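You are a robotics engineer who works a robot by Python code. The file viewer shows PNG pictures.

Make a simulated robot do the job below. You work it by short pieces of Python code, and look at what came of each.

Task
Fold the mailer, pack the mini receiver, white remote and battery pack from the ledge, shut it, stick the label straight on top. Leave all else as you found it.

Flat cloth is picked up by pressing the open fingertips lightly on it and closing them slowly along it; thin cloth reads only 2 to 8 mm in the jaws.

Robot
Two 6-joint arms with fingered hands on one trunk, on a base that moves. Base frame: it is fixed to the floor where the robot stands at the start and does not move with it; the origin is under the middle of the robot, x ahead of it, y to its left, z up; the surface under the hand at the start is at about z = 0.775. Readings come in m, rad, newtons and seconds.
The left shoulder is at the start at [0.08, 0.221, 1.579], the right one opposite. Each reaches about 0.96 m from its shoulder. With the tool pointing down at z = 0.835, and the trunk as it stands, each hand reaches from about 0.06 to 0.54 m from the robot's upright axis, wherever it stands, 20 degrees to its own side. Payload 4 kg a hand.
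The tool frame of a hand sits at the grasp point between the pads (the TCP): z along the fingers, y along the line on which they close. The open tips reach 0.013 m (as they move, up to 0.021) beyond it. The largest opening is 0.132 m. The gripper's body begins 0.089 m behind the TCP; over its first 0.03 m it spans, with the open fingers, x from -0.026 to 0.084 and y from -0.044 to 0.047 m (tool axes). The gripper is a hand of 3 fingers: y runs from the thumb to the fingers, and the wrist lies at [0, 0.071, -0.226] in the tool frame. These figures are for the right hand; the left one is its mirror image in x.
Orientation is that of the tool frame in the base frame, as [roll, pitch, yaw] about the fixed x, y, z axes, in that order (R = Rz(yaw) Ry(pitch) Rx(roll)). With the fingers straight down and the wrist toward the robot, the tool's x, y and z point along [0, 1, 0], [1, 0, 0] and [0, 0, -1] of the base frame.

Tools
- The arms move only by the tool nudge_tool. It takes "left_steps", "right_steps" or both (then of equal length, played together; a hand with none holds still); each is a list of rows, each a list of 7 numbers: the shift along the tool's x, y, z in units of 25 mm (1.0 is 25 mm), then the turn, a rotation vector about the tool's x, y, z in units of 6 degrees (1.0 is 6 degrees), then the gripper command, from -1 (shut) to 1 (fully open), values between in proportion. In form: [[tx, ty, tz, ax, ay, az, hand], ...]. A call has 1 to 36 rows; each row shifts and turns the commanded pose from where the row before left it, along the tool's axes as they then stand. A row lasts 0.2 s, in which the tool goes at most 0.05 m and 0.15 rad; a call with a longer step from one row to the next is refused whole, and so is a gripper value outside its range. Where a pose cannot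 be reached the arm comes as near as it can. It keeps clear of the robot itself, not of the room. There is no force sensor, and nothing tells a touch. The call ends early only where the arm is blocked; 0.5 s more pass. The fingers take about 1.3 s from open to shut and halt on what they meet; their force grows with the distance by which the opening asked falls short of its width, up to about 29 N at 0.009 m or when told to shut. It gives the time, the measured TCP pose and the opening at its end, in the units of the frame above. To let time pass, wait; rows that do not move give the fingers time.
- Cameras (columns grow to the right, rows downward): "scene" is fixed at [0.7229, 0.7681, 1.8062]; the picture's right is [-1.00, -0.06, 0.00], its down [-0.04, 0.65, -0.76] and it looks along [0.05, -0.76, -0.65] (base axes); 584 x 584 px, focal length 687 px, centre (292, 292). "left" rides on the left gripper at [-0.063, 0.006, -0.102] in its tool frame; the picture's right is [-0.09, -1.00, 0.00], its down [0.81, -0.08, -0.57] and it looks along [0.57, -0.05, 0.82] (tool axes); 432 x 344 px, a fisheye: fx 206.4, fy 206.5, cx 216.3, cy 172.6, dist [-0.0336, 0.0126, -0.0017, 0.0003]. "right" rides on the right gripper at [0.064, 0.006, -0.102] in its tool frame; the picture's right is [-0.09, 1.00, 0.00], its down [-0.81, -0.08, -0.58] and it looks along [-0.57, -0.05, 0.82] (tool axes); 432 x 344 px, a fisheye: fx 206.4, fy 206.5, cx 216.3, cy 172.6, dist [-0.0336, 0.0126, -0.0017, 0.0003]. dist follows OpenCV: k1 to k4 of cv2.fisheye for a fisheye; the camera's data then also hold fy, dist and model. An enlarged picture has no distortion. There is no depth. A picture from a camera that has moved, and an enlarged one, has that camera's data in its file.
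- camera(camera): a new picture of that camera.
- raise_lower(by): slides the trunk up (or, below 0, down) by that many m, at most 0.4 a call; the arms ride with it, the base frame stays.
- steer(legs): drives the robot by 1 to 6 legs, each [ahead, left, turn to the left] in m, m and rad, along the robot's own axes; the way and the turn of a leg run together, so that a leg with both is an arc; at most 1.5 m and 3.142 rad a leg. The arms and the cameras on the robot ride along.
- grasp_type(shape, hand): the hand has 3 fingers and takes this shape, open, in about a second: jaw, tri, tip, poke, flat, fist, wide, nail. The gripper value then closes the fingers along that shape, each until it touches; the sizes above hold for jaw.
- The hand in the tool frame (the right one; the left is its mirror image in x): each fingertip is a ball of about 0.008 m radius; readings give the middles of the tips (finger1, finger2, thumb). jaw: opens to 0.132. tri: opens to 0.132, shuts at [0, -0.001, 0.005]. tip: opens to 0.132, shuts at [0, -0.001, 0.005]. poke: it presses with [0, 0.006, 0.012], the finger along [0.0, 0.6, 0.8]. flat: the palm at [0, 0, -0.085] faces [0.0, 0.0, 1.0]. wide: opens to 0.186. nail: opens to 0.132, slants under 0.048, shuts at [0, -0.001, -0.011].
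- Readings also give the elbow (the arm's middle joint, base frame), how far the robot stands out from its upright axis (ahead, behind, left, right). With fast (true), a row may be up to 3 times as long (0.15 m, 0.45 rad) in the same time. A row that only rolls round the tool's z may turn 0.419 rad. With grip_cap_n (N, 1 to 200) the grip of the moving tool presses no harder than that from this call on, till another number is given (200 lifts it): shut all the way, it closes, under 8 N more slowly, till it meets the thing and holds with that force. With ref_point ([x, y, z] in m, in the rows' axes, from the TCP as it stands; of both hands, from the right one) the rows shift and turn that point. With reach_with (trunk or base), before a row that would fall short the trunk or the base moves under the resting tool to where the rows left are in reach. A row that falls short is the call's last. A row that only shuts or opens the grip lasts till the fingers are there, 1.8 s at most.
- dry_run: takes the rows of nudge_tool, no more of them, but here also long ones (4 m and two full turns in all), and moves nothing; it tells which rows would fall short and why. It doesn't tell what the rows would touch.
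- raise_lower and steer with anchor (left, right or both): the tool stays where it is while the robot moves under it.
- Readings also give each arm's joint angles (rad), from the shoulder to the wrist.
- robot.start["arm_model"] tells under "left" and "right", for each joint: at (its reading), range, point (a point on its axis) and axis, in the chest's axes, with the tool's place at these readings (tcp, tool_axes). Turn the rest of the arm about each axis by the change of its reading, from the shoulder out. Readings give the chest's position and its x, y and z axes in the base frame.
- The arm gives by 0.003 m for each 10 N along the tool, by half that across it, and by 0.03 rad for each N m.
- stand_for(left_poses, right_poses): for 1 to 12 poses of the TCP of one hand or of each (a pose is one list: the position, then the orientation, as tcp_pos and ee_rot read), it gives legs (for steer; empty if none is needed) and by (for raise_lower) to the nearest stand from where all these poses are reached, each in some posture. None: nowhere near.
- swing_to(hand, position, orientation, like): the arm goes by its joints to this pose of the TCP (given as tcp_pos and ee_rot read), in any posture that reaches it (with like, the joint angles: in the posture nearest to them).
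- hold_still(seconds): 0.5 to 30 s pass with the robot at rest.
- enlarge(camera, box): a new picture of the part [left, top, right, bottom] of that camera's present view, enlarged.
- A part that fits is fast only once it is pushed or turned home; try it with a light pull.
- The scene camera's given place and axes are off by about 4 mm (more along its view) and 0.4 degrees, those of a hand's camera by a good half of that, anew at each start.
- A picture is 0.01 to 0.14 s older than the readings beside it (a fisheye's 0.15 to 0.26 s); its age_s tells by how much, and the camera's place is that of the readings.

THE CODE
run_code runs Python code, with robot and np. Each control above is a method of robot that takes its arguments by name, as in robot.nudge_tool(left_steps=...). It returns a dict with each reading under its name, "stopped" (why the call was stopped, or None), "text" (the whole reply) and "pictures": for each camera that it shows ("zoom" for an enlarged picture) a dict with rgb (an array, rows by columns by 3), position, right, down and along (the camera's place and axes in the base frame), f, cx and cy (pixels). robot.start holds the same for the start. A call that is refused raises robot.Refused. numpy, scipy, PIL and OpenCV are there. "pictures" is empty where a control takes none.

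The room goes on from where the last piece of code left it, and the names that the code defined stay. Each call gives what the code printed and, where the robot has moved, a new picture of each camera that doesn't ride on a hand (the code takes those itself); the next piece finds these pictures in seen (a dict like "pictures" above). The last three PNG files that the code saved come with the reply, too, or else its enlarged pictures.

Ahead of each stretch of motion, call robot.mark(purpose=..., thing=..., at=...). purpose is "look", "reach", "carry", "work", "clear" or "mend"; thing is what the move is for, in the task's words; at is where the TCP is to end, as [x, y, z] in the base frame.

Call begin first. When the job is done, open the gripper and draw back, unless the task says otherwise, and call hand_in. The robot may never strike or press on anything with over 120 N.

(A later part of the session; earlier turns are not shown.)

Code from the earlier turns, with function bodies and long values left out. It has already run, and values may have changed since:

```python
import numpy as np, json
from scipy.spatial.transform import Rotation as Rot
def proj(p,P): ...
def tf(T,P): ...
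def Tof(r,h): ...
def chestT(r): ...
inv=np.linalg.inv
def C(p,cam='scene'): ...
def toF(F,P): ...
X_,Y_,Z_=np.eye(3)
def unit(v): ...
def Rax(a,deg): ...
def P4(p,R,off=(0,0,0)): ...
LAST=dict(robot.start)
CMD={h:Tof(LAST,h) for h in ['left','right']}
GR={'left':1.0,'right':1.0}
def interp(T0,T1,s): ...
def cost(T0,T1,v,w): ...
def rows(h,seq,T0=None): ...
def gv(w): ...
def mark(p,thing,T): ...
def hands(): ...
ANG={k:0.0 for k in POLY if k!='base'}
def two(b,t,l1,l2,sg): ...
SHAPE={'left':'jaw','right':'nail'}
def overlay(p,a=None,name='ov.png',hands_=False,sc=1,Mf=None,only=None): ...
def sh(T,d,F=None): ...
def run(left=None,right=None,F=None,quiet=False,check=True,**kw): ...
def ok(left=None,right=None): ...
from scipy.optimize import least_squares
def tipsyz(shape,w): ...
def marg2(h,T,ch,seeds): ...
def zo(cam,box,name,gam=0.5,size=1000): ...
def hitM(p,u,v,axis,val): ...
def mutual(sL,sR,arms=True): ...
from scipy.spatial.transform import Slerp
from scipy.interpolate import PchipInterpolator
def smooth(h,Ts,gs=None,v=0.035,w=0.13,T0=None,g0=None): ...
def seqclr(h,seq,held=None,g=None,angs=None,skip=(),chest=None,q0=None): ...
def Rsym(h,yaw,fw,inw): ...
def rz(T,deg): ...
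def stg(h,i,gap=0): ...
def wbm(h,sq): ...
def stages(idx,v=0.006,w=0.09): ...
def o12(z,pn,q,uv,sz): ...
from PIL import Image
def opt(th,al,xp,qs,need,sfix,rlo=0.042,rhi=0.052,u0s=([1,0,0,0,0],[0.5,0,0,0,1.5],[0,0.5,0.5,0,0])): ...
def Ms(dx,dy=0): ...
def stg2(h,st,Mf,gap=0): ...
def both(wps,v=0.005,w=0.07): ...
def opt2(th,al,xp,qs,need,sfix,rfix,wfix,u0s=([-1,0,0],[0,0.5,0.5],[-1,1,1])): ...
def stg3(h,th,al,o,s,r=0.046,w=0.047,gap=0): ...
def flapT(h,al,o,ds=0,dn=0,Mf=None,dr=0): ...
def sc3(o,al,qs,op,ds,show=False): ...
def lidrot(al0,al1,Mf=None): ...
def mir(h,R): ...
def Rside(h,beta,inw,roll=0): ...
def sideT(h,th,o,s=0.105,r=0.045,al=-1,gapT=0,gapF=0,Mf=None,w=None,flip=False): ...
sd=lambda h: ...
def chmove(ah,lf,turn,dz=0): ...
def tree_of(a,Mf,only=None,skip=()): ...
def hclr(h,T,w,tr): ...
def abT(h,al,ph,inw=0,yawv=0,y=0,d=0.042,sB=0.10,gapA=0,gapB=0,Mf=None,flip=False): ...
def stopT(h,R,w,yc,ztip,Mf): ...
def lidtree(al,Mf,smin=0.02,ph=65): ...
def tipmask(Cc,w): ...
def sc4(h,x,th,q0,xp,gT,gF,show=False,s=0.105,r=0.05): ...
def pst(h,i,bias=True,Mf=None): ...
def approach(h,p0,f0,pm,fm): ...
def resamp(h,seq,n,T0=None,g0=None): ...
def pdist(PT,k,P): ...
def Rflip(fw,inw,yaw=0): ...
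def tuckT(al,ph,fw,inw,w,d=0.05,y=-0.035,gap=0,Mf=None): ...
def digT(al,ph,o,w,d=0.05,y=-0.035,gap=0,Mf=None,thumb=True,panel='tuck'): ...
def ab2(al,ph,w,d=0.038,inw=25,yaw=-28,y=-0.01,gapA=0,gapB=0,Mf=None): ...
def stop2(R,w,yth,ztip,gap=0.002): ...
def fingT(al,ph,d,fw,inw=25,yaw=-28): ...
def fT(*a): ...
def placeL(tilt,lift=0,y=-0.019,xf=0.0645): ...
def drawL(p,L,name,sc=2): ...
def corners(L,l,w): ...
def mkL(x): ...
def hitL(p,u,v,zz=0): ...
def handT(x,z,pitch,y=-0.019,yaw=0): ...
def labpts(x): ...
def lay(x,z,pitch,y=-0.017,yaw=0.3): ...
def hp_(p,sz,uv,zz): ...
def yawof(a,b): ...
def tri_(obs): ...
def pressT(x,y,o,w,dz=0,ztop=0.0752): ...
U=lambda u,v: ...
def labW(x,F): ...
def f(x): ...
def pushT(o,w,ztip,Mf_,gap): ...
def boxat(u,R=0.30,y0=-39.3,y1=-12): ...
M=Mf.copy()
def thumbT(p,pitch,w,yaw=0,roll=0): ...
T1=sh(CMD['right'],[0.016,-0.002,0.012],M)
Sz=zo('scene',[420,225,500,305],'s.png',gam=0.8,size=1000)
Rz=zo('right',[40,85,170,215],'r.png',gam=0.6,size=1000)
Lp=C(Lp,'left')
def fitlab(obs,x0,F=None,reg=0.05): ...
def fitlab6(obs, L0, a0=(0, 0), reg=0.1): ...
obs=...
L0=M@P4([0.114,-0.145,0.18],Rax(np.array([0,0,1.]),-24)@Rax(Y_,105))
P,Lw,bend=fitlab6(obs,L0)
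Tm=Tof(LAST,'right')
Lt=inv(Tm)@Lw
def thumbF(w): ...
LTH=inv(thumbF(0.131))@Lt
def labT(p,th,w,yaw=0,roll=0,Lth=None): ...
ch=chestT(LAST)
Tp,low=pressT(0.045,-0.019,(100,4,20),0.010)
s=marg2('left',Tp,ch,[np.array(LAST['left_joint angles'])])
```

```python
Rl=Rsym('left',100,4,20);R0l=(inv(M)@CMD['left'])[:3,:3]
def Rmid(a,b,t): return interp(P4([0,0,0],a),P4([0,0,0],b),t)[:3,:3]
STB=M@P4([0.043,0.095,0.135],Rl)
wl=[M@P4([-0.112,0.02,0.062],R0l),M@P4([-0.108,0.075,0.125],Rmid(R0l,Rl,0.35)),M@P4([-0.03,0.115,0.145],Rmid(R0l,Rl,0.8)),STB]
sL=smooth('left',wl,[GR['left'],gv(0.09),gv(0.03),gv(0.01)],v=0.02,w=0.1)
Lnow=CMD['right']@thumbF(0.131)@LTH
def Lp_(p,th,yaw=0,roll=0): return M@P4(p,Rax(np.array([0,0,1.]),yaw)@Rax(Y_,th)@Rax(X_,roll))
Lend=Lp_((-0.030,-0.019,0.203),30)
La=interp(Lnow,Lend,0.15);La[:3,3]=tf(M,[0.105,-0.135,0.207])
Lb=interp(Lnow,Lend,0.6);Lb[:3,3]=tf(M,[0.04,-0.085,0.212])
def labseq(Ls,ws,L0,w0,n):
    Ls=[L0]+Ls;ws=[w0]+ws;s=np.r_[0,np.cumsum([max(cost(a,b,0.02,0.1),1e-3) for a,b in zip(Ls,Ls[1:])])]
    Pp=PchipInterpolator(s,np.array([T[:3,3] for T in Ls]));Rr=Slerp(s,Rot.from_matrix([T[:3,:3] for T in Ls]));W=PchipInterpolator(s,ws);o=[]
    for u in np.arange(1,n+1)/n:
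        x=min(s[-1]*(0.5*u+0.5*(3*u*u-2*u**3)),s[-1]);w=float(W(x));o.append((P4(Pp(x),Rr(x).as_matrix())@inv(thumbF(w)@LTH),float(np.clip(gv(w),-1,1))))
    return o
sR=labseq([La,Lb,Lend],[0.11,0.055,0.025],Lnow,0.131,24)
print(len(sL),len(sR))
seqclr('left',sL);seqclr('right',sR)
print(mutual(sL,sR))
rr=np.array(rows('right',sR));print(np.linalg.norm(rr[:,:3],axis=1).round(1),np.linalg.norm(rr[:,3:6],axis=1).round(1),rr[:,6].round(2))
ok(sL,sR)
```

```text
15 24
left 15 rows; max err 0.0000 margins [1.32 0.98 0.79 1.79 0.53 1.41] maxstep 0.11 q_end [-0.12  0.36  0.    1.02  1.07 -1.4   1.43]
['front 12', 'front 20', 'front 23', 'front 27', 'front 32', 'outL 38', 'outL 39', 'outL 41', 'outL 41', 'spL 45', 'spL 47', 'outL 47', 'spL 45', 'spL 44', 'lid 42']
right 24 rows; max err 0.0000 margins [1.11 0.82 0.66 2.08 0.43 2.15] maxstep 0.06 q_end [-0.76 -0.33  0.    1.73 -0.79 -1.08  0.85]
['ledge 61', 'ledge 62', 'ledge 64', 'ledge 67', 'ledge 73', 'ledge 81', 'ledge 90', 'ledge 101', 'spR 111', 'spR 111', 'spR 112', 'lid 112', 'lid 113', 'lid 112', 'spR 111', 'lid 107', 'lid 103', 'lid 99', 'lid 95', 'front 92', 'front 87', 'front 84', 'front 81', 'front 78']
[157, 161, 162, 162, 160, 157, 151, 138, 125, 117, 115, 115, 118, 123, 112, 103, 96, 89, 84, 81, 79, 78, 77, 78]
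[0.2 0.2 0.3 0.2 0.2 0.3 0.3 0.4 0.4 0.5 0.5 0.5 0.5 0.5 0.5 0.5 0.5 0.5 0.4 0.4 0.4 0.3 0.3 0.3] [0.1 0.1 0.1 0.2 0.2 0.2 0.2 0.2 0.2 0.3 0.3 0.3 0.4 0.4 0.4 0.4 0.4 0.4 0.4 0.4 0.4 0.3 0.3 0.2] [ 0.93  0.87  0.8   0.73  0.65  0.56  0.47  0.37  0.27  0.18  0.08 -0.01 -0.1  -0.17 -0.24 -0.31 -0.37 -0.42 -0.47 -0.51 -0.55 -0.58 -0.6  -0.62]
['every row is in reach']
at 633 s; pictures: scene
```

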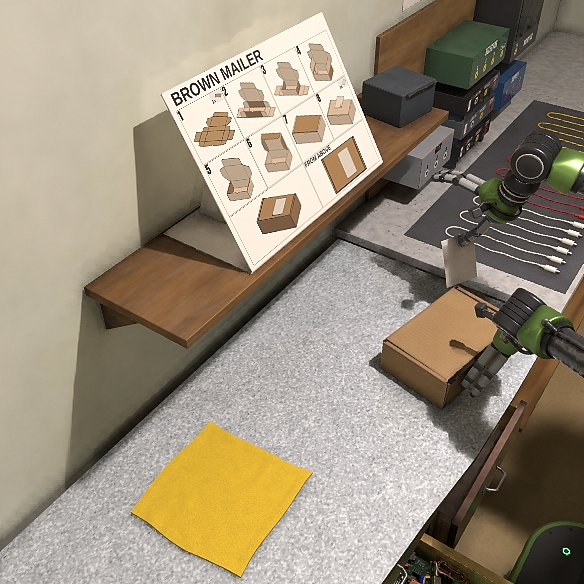

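```python
def quant(seq,g0):
    gs=[g for _,g in seq];out=list(gs);cur=gs[-1]
    for i in range(len(gs)-2,-1,-1):
        if abs(gs[i]-cur)<0.048: out[i]=cur
        else: cur=gs[i]
    out=[g0 if abs(g-g0)<0.048 else g for g in out]
    return [(T,g) for (T,_),g in zip(seq,out)]
sL=quant(sL,GR['left']);sR=quant(sR,GR['right'])
print([round(g,2) for _,g in sL],[round(g,2) for _,g in sR])
mark('mend','label',sR[-1][0])
r=run(left=sL,right=sR,F=M)
Sz=zo('scene',[400,255,520,375],'s.png',gam=0.8,size=1000)
Lp,Rp=hands();Lp=C(Lp,'left');Rp=C(Rp,'right')
Image.fromarray(Lp['rgb']).resize((864,688),Image.BICUBIC).save('l.png')
Image.fromarray(Rp['rgb']).resize((864,688),Image.BICUBIC).save('r.png')
```

```text
[0.97, 0.89, 0.76, 0.65, 0.52, 0.37, 0.16, -0.02, -0.19, -0.36, -0.56, -0.64, -0.72, -0.78, -0.85] [0.93, 0.87, 0.8, 0.73, 0.65, 0.56, 0.47, 0.37, 0.27, 0.18, 0.08, -0.01, -0.1, -0.17, -0.24, -0.31, -0.37, -0.42, -0.47, -0.55, -0.55, -0.62, -0.62, -0.62]
left tcp [0.0418 0.0905 0.1363] meas-cmd(mm) [-1.2 -4.5  1.3] ang 0.59 w 0.0104 tips [[0.0516, 0.1023, 0.1273], [0.0284, 0.0995, 0.1273], [0.0445, 0.076, 0.1375]]
right tcp [-0.0343 -0.0156  0.2096] meas-cmd(mm) [-2.8 -1.2  3.3] ang 0.30 w 0.0252 tips [[-0.0327, 0.0017, 0.2221], [-0.0271, -0.02, 0.2303], [-0.0325, -0.0215, 0.1913]]
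stopped None clock 638.0
chest tilt [-0.0018  0.0001]
at 638 s; pictures: scene, s.png, l.png, r.png
```

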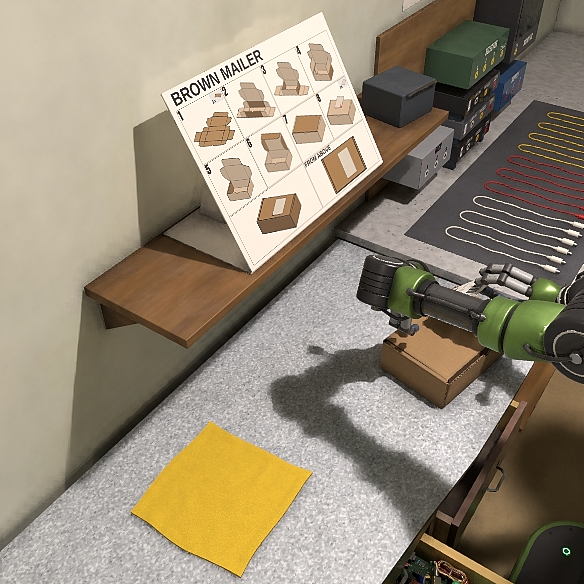

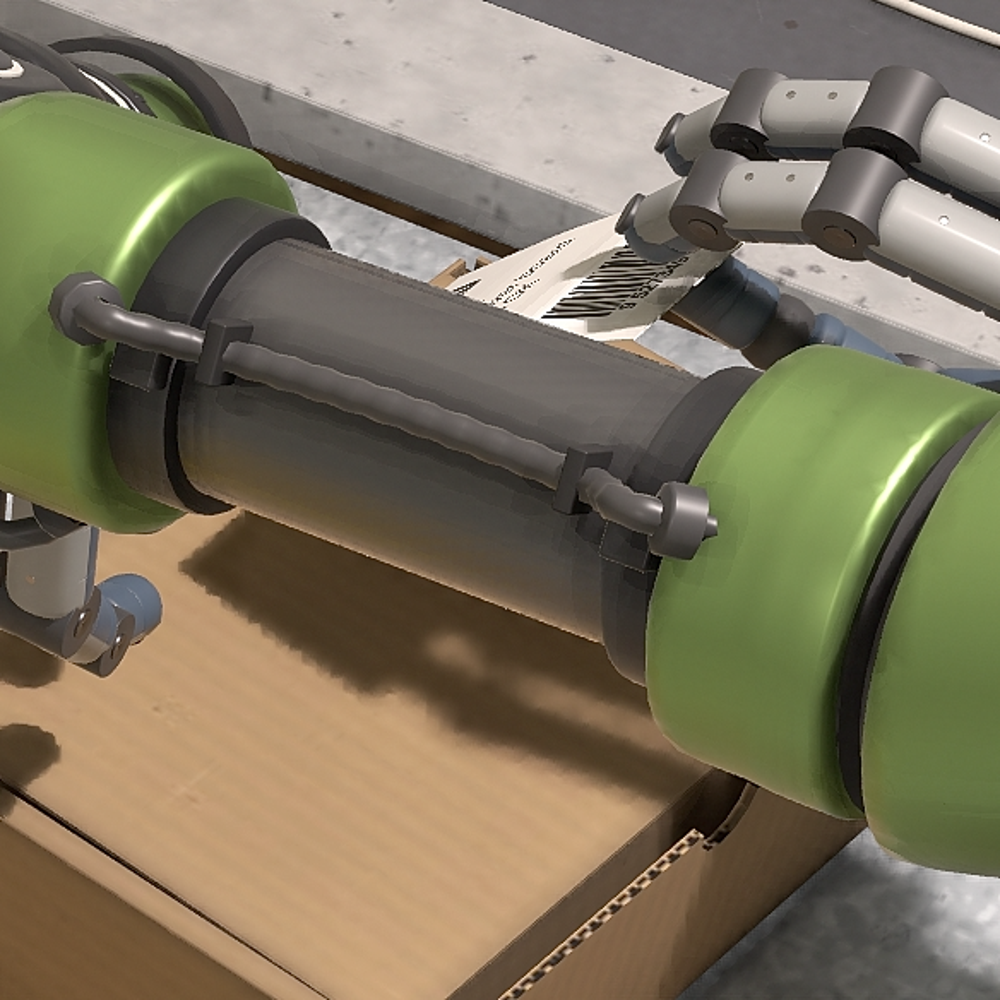

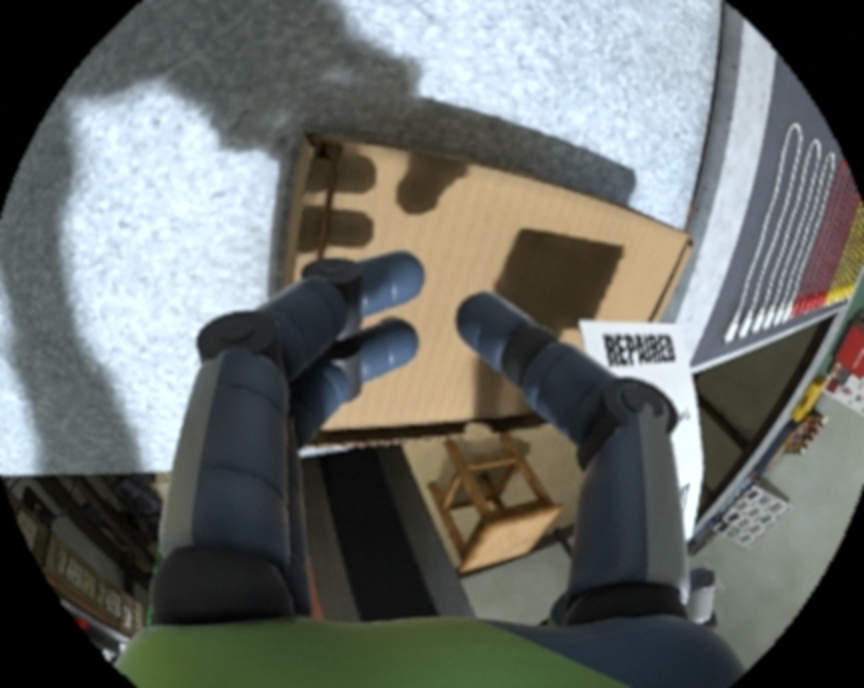

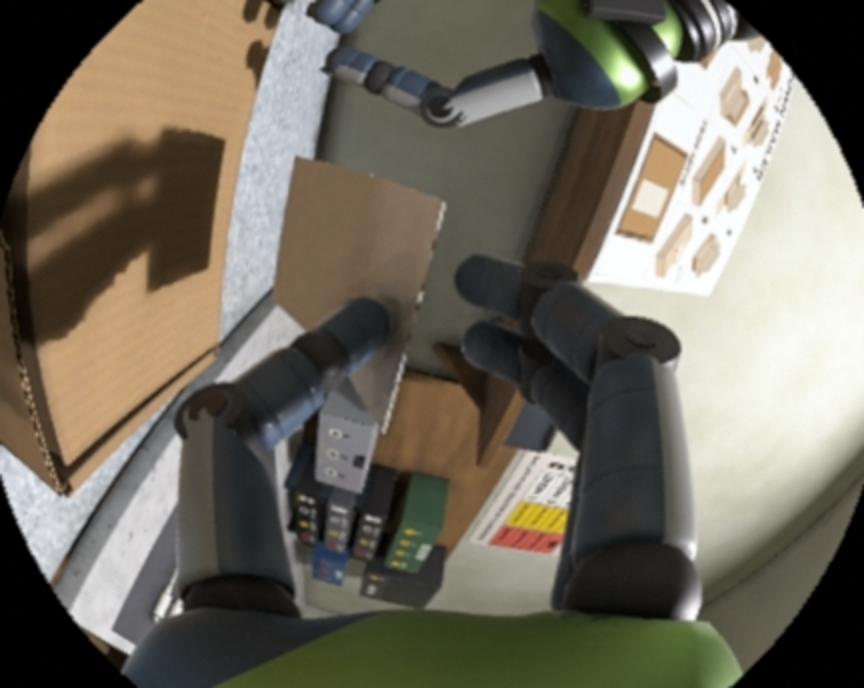

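```python
Rz=zo('right',[105,65,265,225],'r.png',gam=0.6,size=1000)
Lz=zo('left',[255,135,395,275],'l.png',gam=1.3,size=1000)
Sz=zo('scene',[450,265,500,315],'s.png',gam=0.8,size=1000)
Tm=Tof(LAST,'right');Lpred=Tm@thumbF(0.025)@LTH
P,_=labW(np.r_[np.zeros(6),15,6],Lpred)
for nm,p in (('R',Rz),('L',Lz),('S',Sz)):
    k=1000/p['rgb'].shape[1];print(nm,{key:(proj(p,P[key][None])[0]*k).round(0).tolist() for key in ('l0','r0','l3','r3')})
```

```text
R {'l0': [748.0, 311.0], 'r0': [592.0, 904.0], 'l3': [347.0, 167.0], 'r3': [301.0, 570.0]}
L {'l0': [286.0, 845.0], 'r0': [544.0, 739.0], 'l3': [207.0, 170.0], 'r3': [457.0, 189.0]}
S {'l0': [469.0, 554.0], 'r0': [930.0, 195.0], 'l3': [-369.0, 750.0], 'r3': [85.0, 410.0]}
at 638 s; pictures: r.png, l.png, s.png
```

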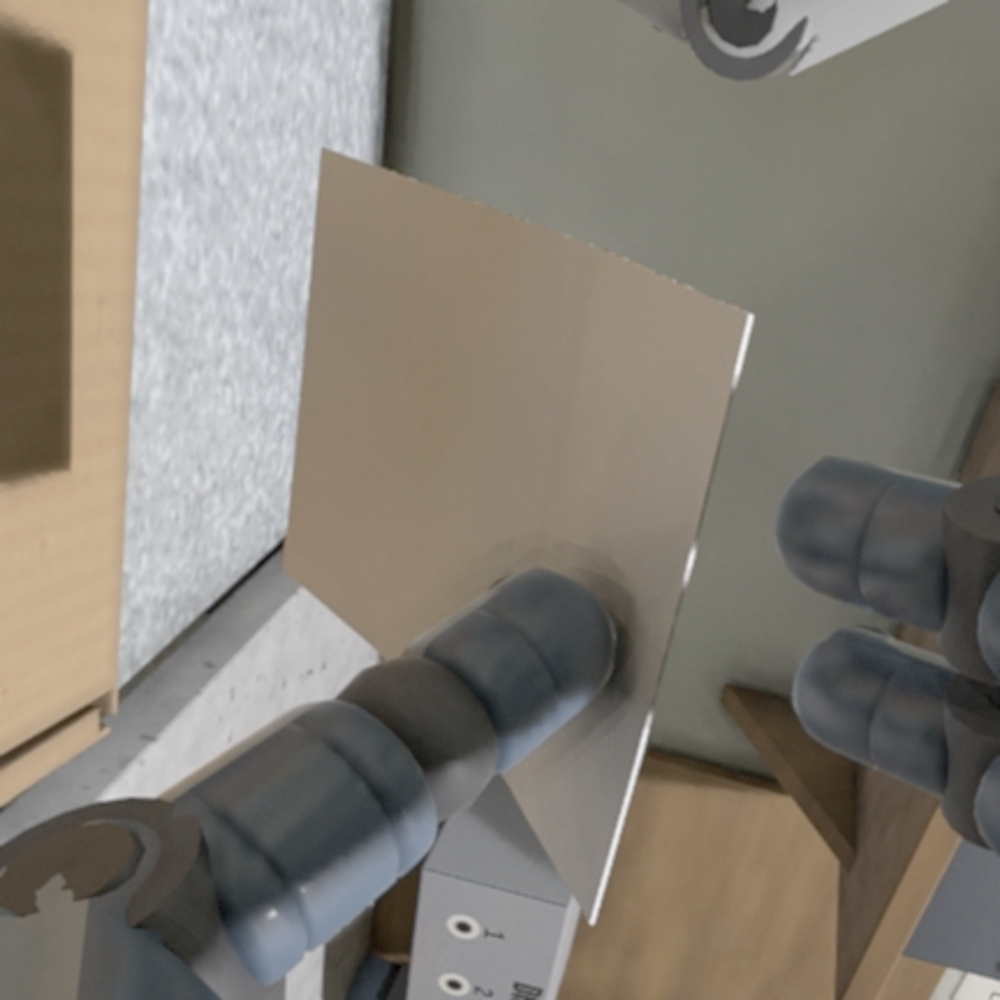

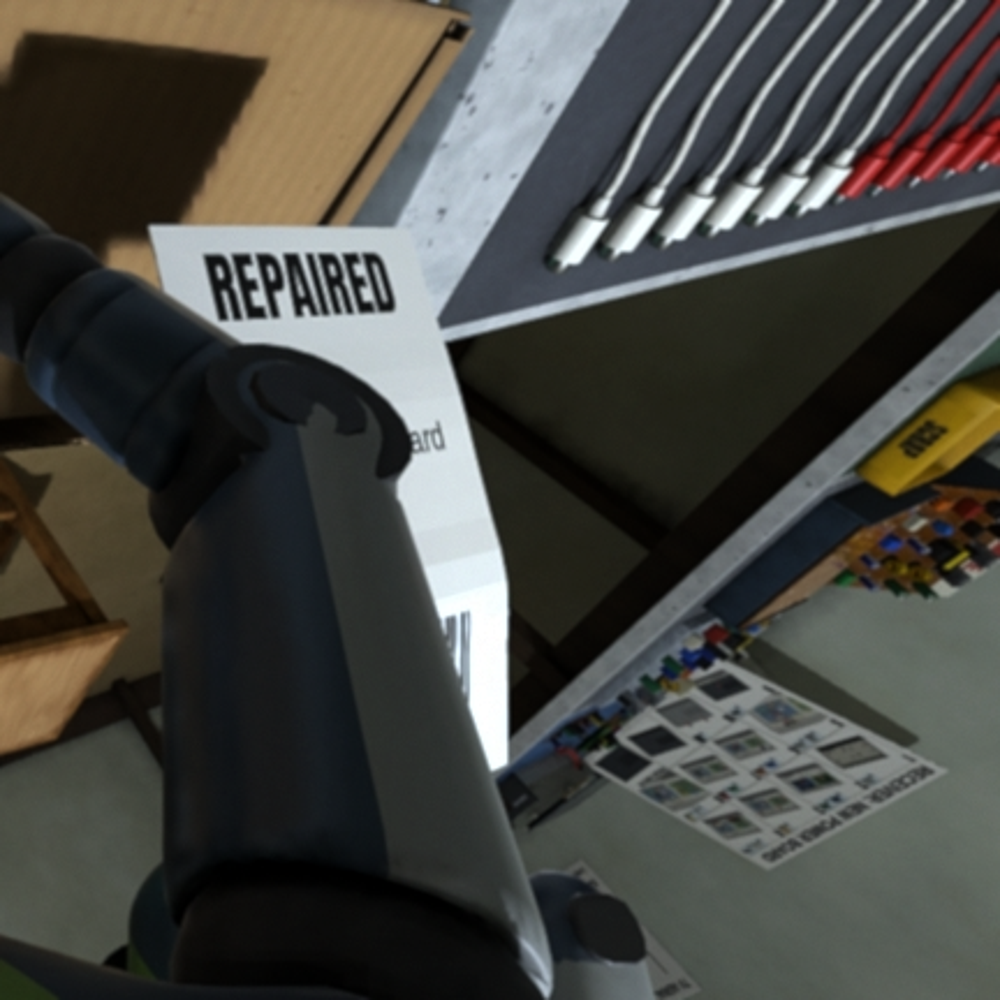

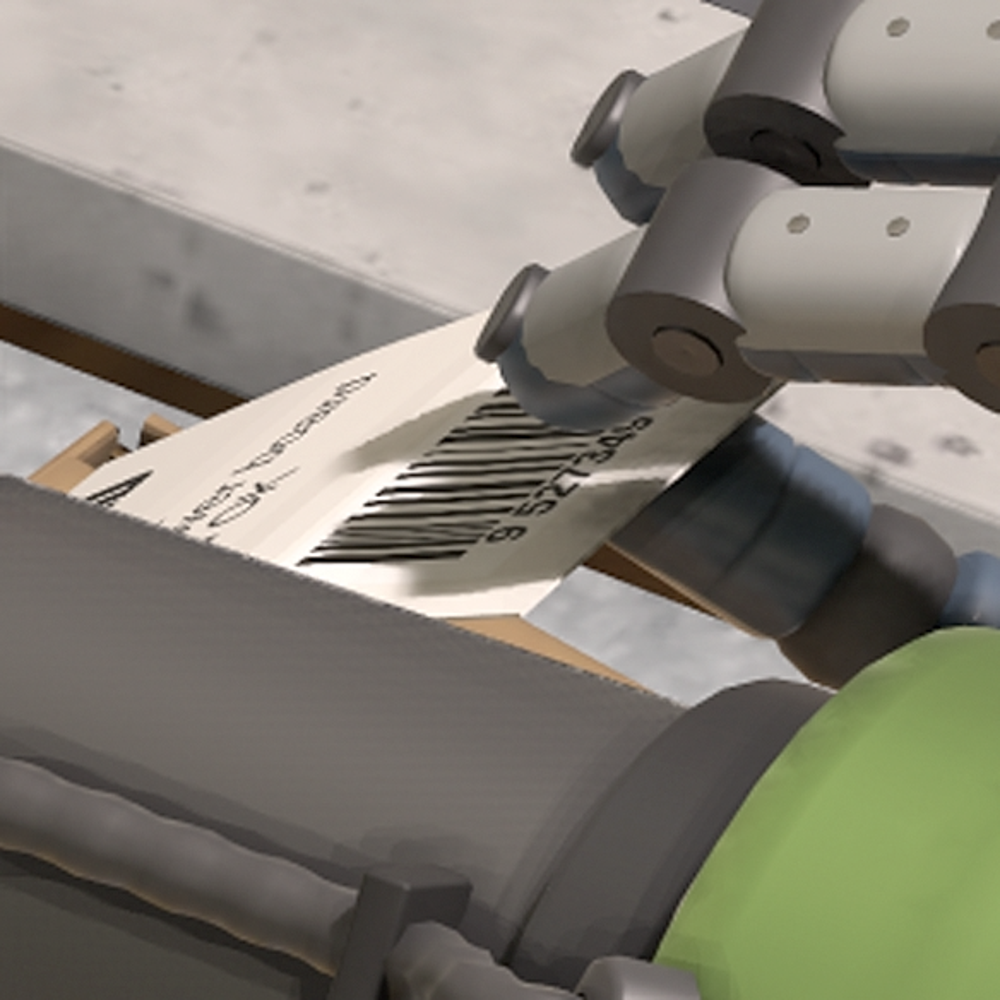

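```python
def eul(Lw):
    R=(inv(M)@Lw);e=Rot.from_matrix(R[:3,:3]).as_euler('ZYX',degrees=True);return R[:3,3].round(4),dict(yaw=e[0].round(1),pitch=e[1].round(1),roll=e[2].round(1))
oR=[(Rz,1000,'l0',(753,314),1),(Rz,1000,'r0',(595,924),1),(Rz,1000,'l3',(322,149),1),(Rz,1000,'r3',(285,571),1)]
oL=[(Lz,1000,'l3',(149,225),.7),(Lz,1000,'r3',(409,228),.7),(Lz,1000,'r1',(505,568),.3),(Lz,1000,'r0',(508,765),.3)]
oS=[(Sz,1000,'l0',(521,616),.4),(Sz,1000,'r3',(110,460),.4)]
for nm,o in (('R',oR),('RL',oR+oL),('RLS',oR+oL+oS)):
    P,Lw,bend=fitlab6(o,Lpred,(15,5),reg=0.3);print(nm,eul(Lw),{k:toF(M,P[k]).round(4).tolist() for k in ('l0','r0','l3','r3')})
Lp,Rp=hands();Lp=C(Lp,'left');Rp=C(Rp,'right')
Lz2=zo('left',[130,40,360,240],'l0.png',gam=1.0);Rz2=zo('right',[0,0,180,260],'r0.png',gam=0.7)
overlay(Lz2,ANG,'l.png',sc=2,only=['lid','front','spL','spR']);overlay(Rp,ANG,'r.png',sc=3,only=['lid','front','spL','spR'])
```

```text
res [[-0.1, -0.1], [0.2, 0.3], [0.0, 0.5], [-0.2, -0.8]] bends [17.6  7. ]
R (array([-0.0381, -0.02  ,  0.2073]), {'yaw': np.float64(1.3), 'pitch': np.float64(29.6), 'roll': np.float64(-0.5)}) {'l0': [-0.0391, 0.0178, 0.207], 'r0': [-0.037, -0.0579, 0.2076], 'l3': [0.043, 0.0195, 0.1286], 'r3': [0.0451, -0.0563, 0.1292]}
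res [[1.6, -2.8], [-2.2, 4.2], [-4.3, -8.1], [-4.8, -1.3], [11.3, 0.6], [9.6, -1.0], [4.2, 0.9], [6.2, -1.4]] bends [-3.7 31.8]
RL (array([-0.0398, -0.0197,  0.2073]), {'yaw': np.float64(1.8), 'pitch': np.float64(36.1), 'roll': np.float64(-0.3)}) {'l0': [-0.0411, 0.0182, 0.2072], 'r0': [-0.0385, -0.0575, 0.2075], 'l3': [0.0393, 0.0206, 0.1293], 'r3': [0.0419, -0.0551, 0.1296]}
res [[-0.6, -5.3], [-2.0, 2.0], [-3.8, -9.5], [-2.7, -4.3], [11.4, -3.3], [11.0, -4.6], [4.0, 0.6], [6.2, -1.6], [7.8, -8.7], [9.9, 1.4]] bends [-2.3 27.6]
RLS (array([-0.0397, -0.0195,  0.2071]), {'yaw': np.float64(1.8), 'pitch': np.float64(36.2), 'roll': np.float64(-0.5)}) {'l0': [-0.0411, 0.0184, 0.2069], 'r0': [-0.0383, -0.0574, 0.2074], 'l3': [0.0403, 0.0208, 0.1289], 'r3': [0.0431, -0.0549, 0.1294]}
at 638 s; pictures: r0.png, l.png, r.png
```

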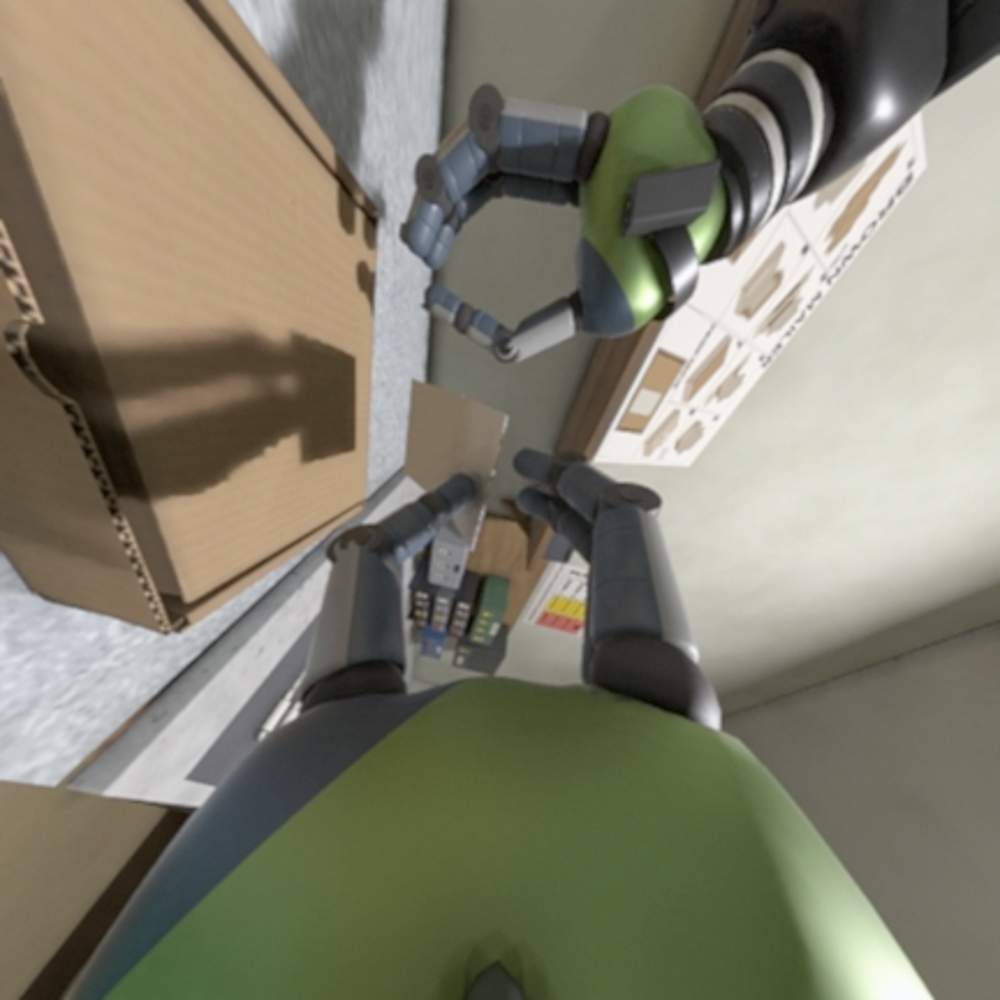

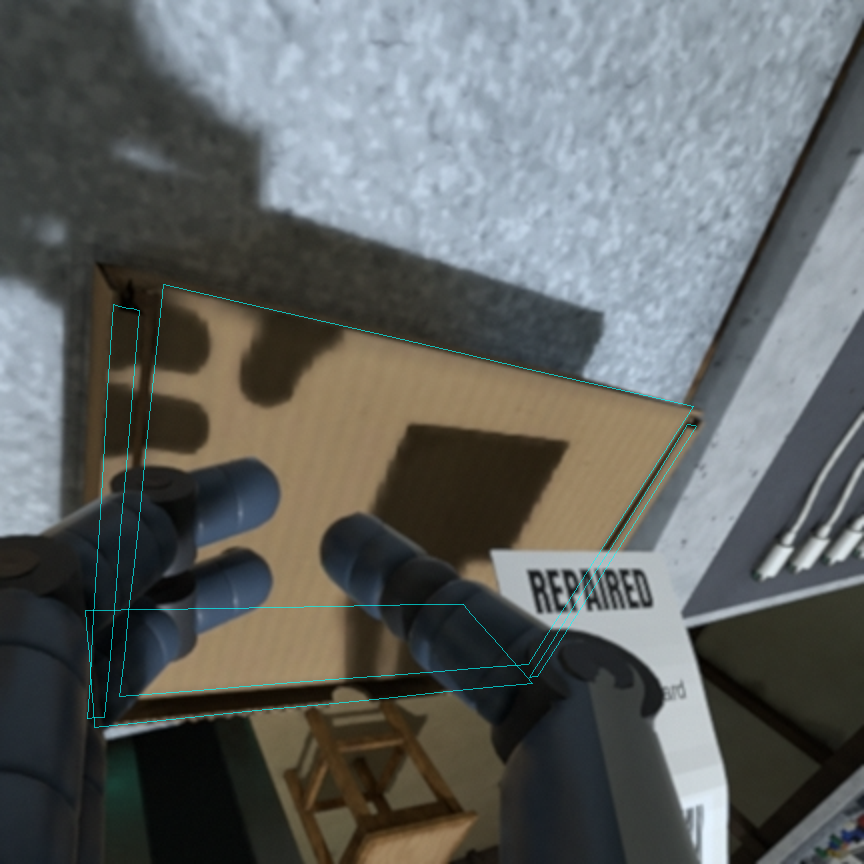

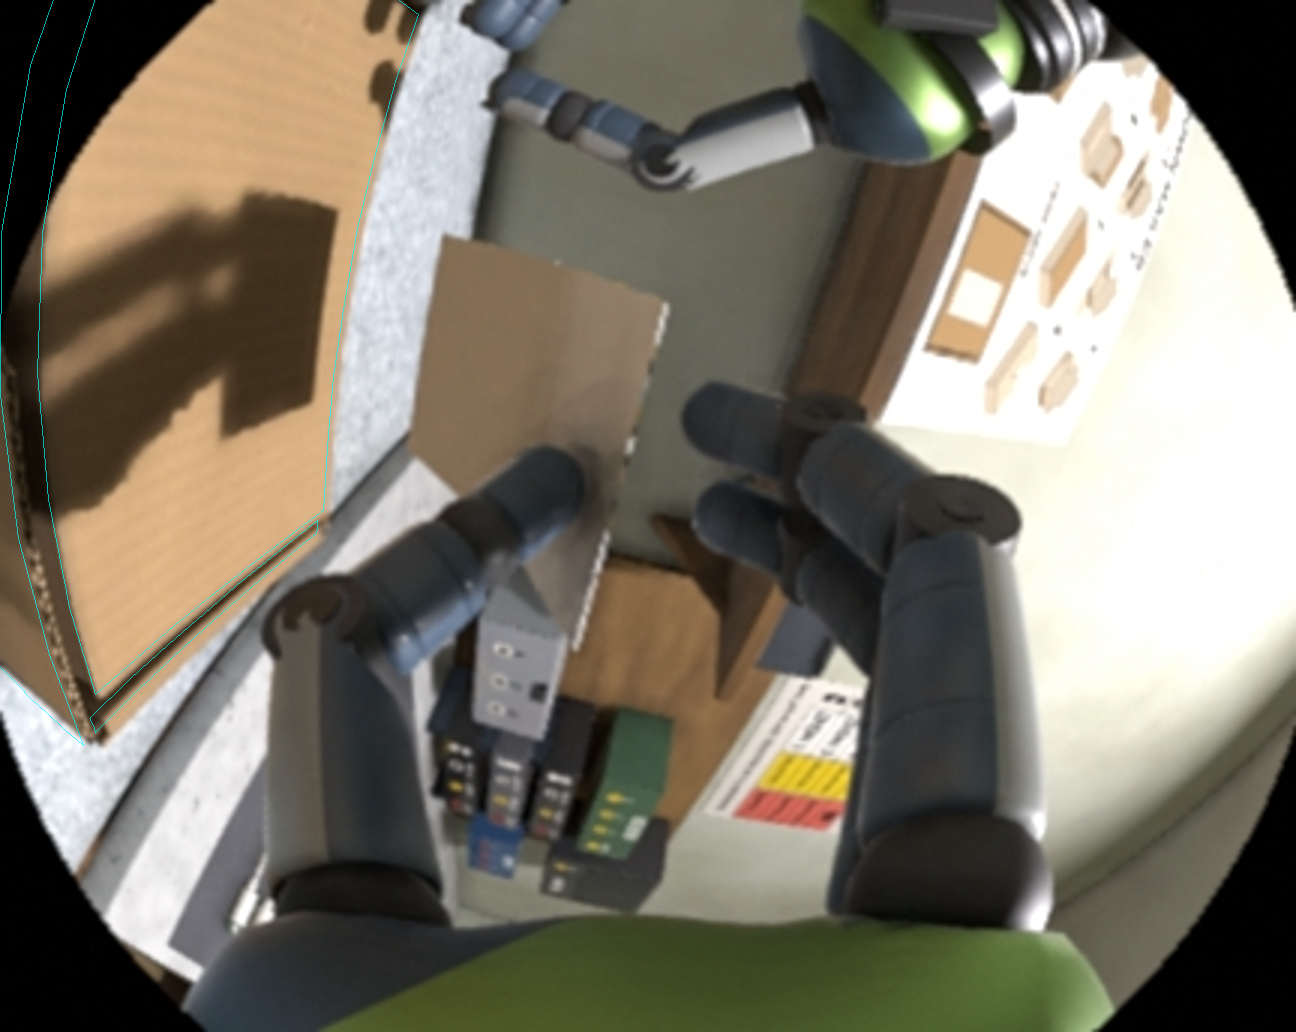

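```python
P,Lw,bend=fitlab6(oR,Lpred,(15,5),reg=0.3)
a=hitM(Rp,337/3,210/3,2,0.0745);b=hitM(Rp,312/3,403/3,2,0.0745);print('shadow R',a,b,np.degrees(np.arctan2(-(a-b)[0],(a-b)[1])))
a=hp_(Lz2,864,(410,424),0.0745);b=hp_(Lz2,864,(568,442),0.0745);print('shadow L',a,b,np.degrees(np.arctan2(-(a-b)[0],(a-b)[1])))
a=hp_(Rz,1000,(148,0),0.0745);b=hp_(Rz,1000,(119,690),0.0745);print('back edge R',a,b,np.degrees(np.arctan2(-(a-b)[0],(a-b)[1])))
a=hp_(Rz,1000,(72,53),0.0745);b=hp_(Rz,1000,(70,469),0.0745);print('shadow Rz',a,b,np.degrees(np.arctan2(-(a-b)[0],(a-b)[1])))
K=inv(CMD['right'])@Lw
def lab2(x,z,th,y=-0.019,yaw=0,roll=0): return Lp_((x,y,z),th,yaw,roll)@inv(K)
wp=[lab2(-0.026,0.165,26),lab2(-0.025,0.147,25),lab2(-0.0362,0.1357,32),lab2(-0.0385,0.126,39),lab2(-0.039,0.118,46)]
bias=Tof(LAST,'right')[:3,3]-CMD['right'][:3,3]
for T in wp:
    Tb=T.copy();Tb[:3,3]+=bias;seqclr('right',[(Tb,GR['right'])])
```

```text
res [[-0.1, -0.1], [0.2, 0.3], [0.0, 0.5], [-0.2, -0.8]] bends [17.6  7. ]
shadow R [0.0598 0.0228 0.0745] [ 0.0627 -0.0552  0.0745] 2.129246965080056
shadow L [0.0568 0.0261 0.0745] [ 0.0593 -0.0498  0.0745] 1.8865307181982596
back edge R [0.0837 0.0358 0.0745] [ 0.0847 -0.1161  0.0745] 0.37718862284442334
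shadow Rz [0.061  0.0228 0.0745] [ 0.0633 -0.0547  0.0745] 1.699891933532477
right 1 rows; max err 0.0000 margins [1.11 0.89 1.05 1.94 1.02 1.96] maxstep 0.00 q_end [-0.76 -0.26  0.    1.52 -0.93 -0.99  1.04]
['lid 39']
right 1 rows; max err 0.0000 margins [1.11 0.91 1.14 1.88 1.06 1.88] maxstep 0.00 q_end [-0.76 -0.24  0.    1.42 -0.98 -0.95  1.12]
['lid 21']
right 1 rows; max err 0.0000 margins [1.11 0.89 1.08 2.05 1.02 2.01] maxstep 0.00 q_end [-0.76 -0.26  0.    1.49 -0.81 -0.99  0.99]
['front 11']
right 1 rows; max err 0.0000 margins [1.14 0.9  1.03 2.21 0.97 2.16] maxstep 0.00 q_end [-0.72 -0.26  0.    1.53 -0.65 -1.04  0.84]
['front 7']
right 1 rows; max err 0.0000 margins [1.19 0.91 1.   2.36 0.91 2.31] maxstep 0.00 q_end [-0.68 -0.25  0.    1.57 -0.5  -1.1   0.69]
['front 7']
at 638 s; pictures: none, as the robot has not moved
```

```python
YW=-0.3
s=smooth('right',[lab2(-0.029,0.175,27,yaw=YW,roll=0.2),lab2(-0.0255,0.151,25,yaw=YW,roll=0.2)],v=0.009,w=0.05)
print(len(s),mutual([(CMD['left'],GR['left'])],s))
mark('carry','label',s[-1][0])
r=run(right=s,F=M)
robot.hold_still(seconds=0.5)
Rz=zo('right',[85,65,265,245],'r.png',gam=0.6,size=1000)
Lz=zo('left',[215,85,375,245],'l.png',gam=1.1,size=1000)
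Sz=zo('scene',[420,280,520,380],'s.png',gam=0.8,size=1000)
```

```text
7 [73, 70, 67, 65, 65, 65, 67]
left tcp [0.0418 0.0906 0.1363] meas-cmd(mm) [-1.2 -4.4  1.3] ang 0.59 w 0.0104 tips [[0.0515, 0.1024, 0.1273], [0.0284, 0.0996, 0.1273], [0.0445, 0.0761, 0.1375]]
right tcp [-0.0197 -0.0136  0.1538] meas-cmd(mm) [-1.  -0.1  3.2] ang 0.20 w 0.0247 tips [[-0.0174, 0.0049, 0.1685], [-0.0136, -0.017, 0.1765], [-0.015, -0.0196, 0.133]]
stopped None clock 640.1
chest tilt [-0.0019  0.0001]
at 641 s; pictures: scene, r.png, l.png, s.png
```

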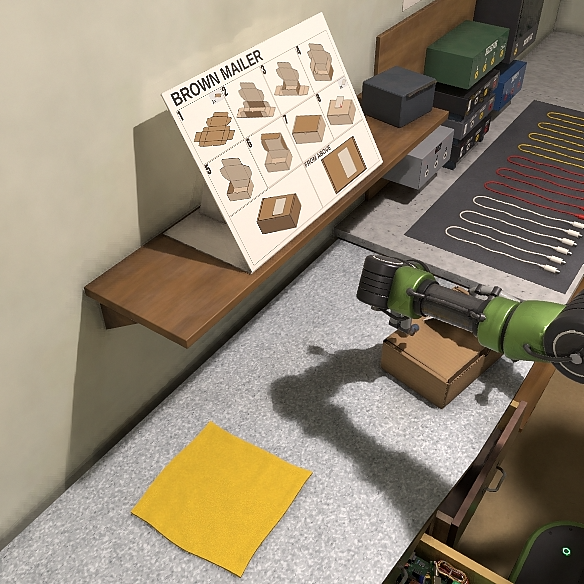

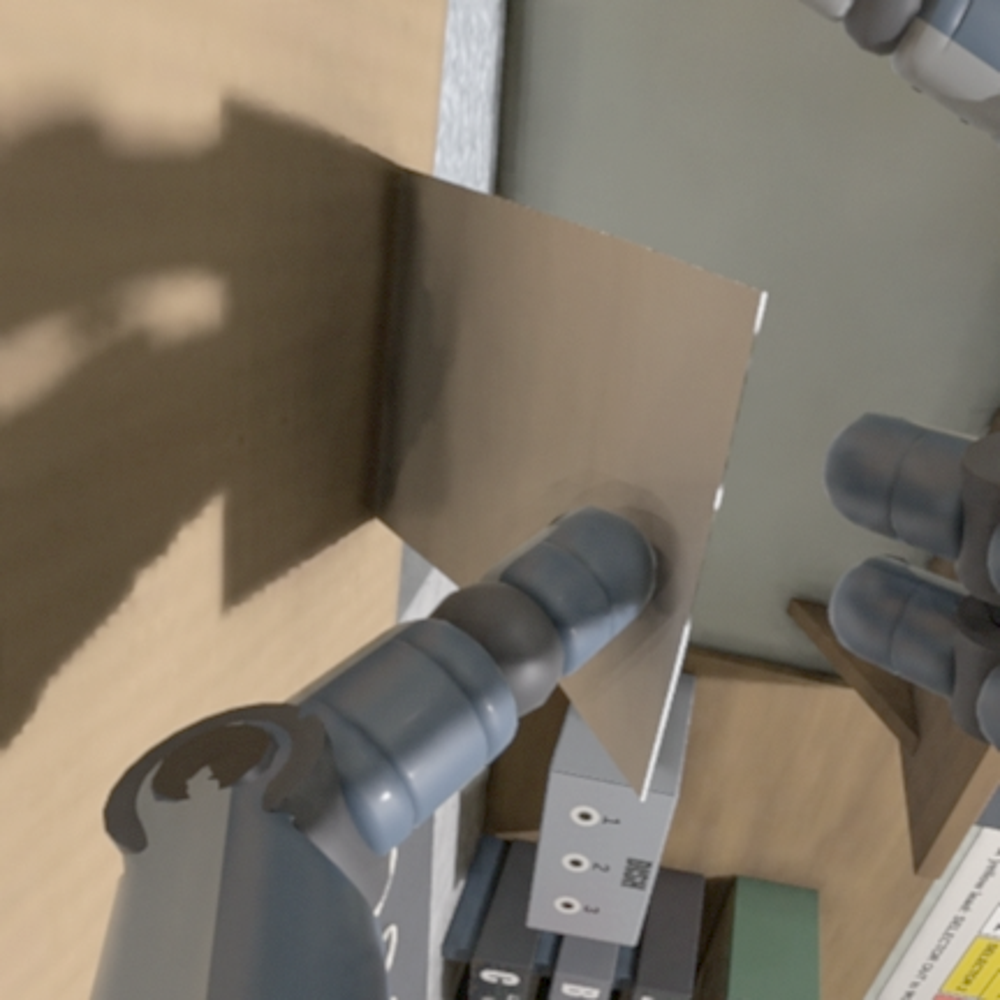

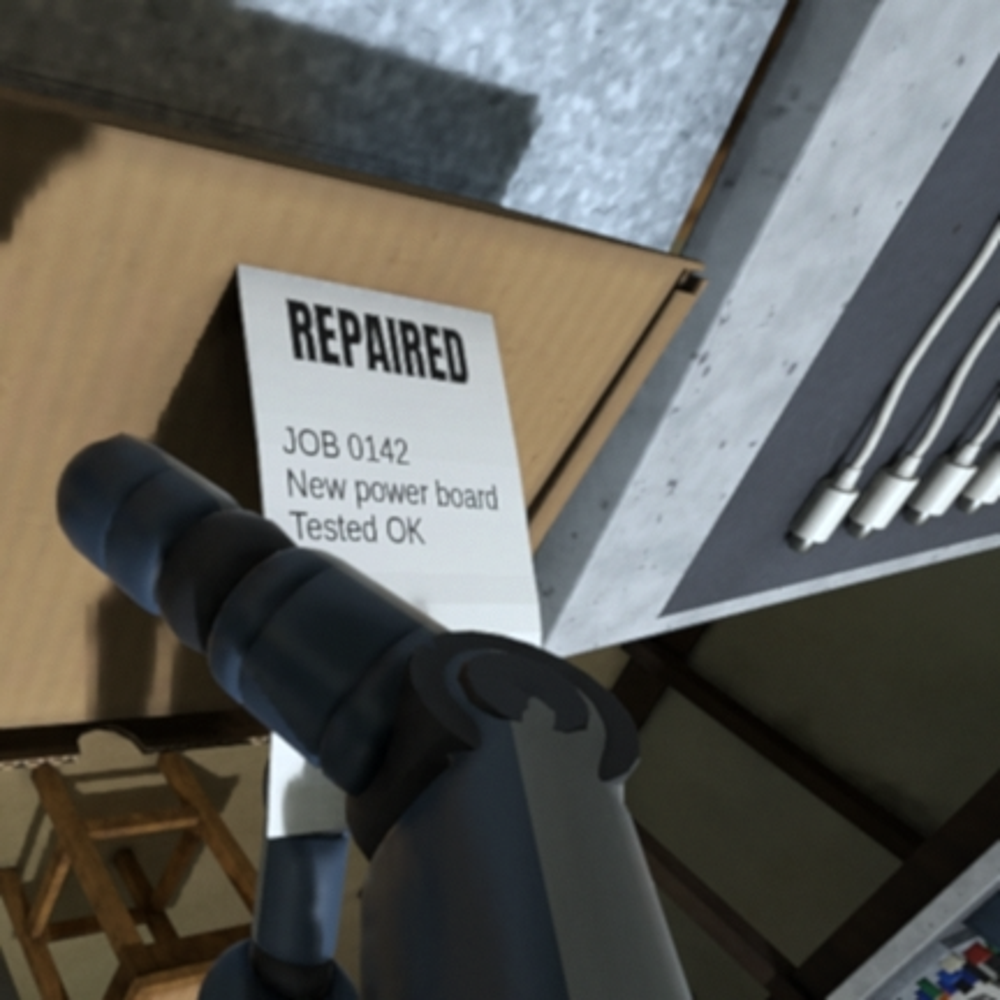

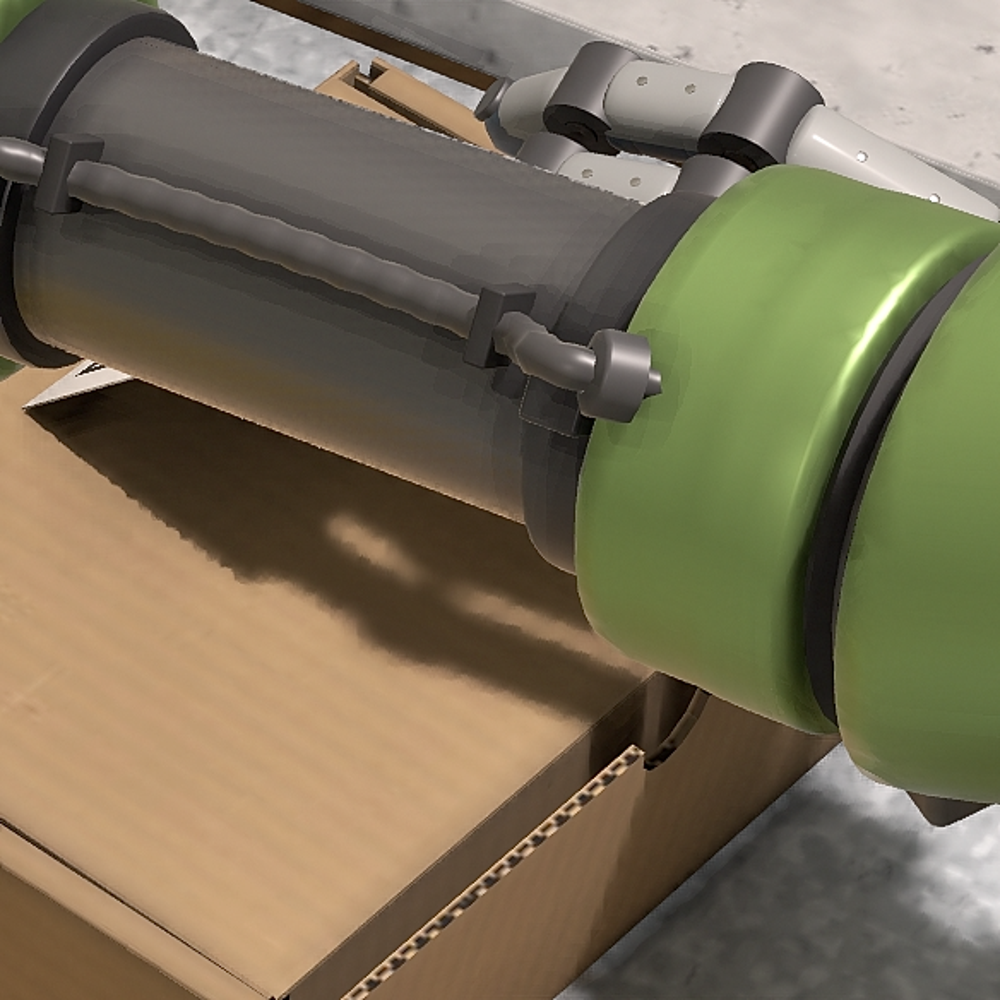

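```python
def yw(a,b): return round(float(np.degrees(np.arctan2(-(a-b)[0],(a-b)[1]))),2)
for nm,p,u1,u2 in (('lab L',Lz,(238,264),(492,312)),('back L',Lz,(110,118),(660,252)),('lab R',Rz,(399,167),(376,518)),('back R',Rz,(447,0),(398,615))):
    a=hp_(p,1000,u1,0.0748);b=hp_(p,1000,u2,0.0748);print(nm,a,b,yw(a,b),np.linalg.norm(a-b).round(4))
print(hp_(Sz,1000,(23,407),0.0748))
o=[(Rz,1000,'l0',(767,293),1),(Rz,1000,'r0',(644,802),1),(Rz,1000,'l3',(399,167),1),(Rz,1000,'r3',(376,518),1)]
P,Lw,bend=fitlab6(o,CMD['right']@K,(17,6),reg=0.3);print(eul(Lw),{k:toF(M,P[k]).round(4).tolist() for k in ('l0','r0','l3','r3')})
```

```text
lab L [0.0618 0.0214 0.0748] [ 0.0606 -0.0537  0.0748] -0.92 0.0751
back L [0.0823 0.0583 0.0748] [ 0.0811 -0.0983  0.0748] -0.44 0.1566
lab R [0.0627 0.0175 0.0748] [ 0.064  -0.0583  0.0748] 0.98 0.0758
back R [0.0824 0.0493 0.0748] [ 0.0855 -0.0947  0.0748] 1.23 0.144
[0.0636 0.0216 0.0748]
res [[-1.0, 0.1], [1.2, 0.2], [1.3, -0.5], [-1.4, 0.1]] bends [16.5  5.6]
(array([-0.0217, -0.0183,  0.1487]), {'yaw': np.float64(-1.3), 'pitch': np.float64(27.9), 'roll': np.float64(-0.4)}) {'l0': [-0.021, 0.0196, 0.1485], 'r0': [-0.0225, -0.0562, 0.1489], 'l3': [0.0652, 0.0175, 0.0742], 'r3': [0.0638, -0.0583, 0.0746]}
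at 641 s; pictures: none, as the robot has not moved
```

```python
wp=[lab2(-0.0375,0.1365,31,yaw=YW,roll=0.2),lab2(-0.040,0.127,38,yaw=YW,roll=0.2),lab2(-0.0405,0.119,45,yaw=YW,roll=0.2)]
sR=smooth('right',wp,v=0.004,w=0.04)
Th,low=pressT(0.027,-0.016,(100,4,20),0.010,dz=0.016)
sL=smooth('left',[M@P4([0.044,0.035,0.131],Rl),Th],v=0.0125)
sL=[(CMD['left'],GR['left'])]*max(0,len(sR)+2-len(sL))+sL
print(len(sL),len(sR),low);print(mutual(sL,sR))
mark('work','label',sR[-1][0])
r=run(left=sL,right=sR,F=M)
robot.hold_still(seconds=0.5)
Rz=zo('right',[85,65,265,245],'r.png',gam=0.5,size=1000)
Lz=zo('left',[120,60,320,260],'l.png',gam=0.9,size=1000)
Sz=zo('scene',[410,280,510,380],'s.png',gam=0.8,size=1000)
```

```text
14 12 [([0.027, -0.016, 0.091], 0.001), ([0.037, -0.014, 0.091], 0.001), ([0.051, -0.012, 0.091], 0.001), ([0.061, -0.01, 0.092], 0.001), ([0.031, -0.012, 0.095], 0.008), ([0.055, -0.008, 0.095], 0.008), ([0.03, -0.006, 0.097], 0.008)]
[69, 72, 74, 76, 70, 64, 60, 58, 50, 45, 41, 38, 35, 33]
left tcp [ 0.0433 -0.0233  0.1135] meas-cmd(mm) [-1.5 -3.1  1.5] ang 0.68 w 0.0104 tips [[0.053, -0.0115, 0.1045], [0.0299, -0.0143, 0.1046], [0.046, -0.0378, 0.1147]]
right tcp [-0.0355 -0.0138  0.1194] meas-cmd(mm) [-1.2 -0.2  3.1] ang 0.10 w 0.0246 tips [[-0.0282, 0.0048, 0.1324], [-0.022, -0.0171, 0.1387], [-0.0382, -0.0198, 0.0983]]
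stopped None clock 643.9
chest tilt [-0.0019  0.0005]
at 644 s; pictures: scene, r.png, l.png, s.png
```

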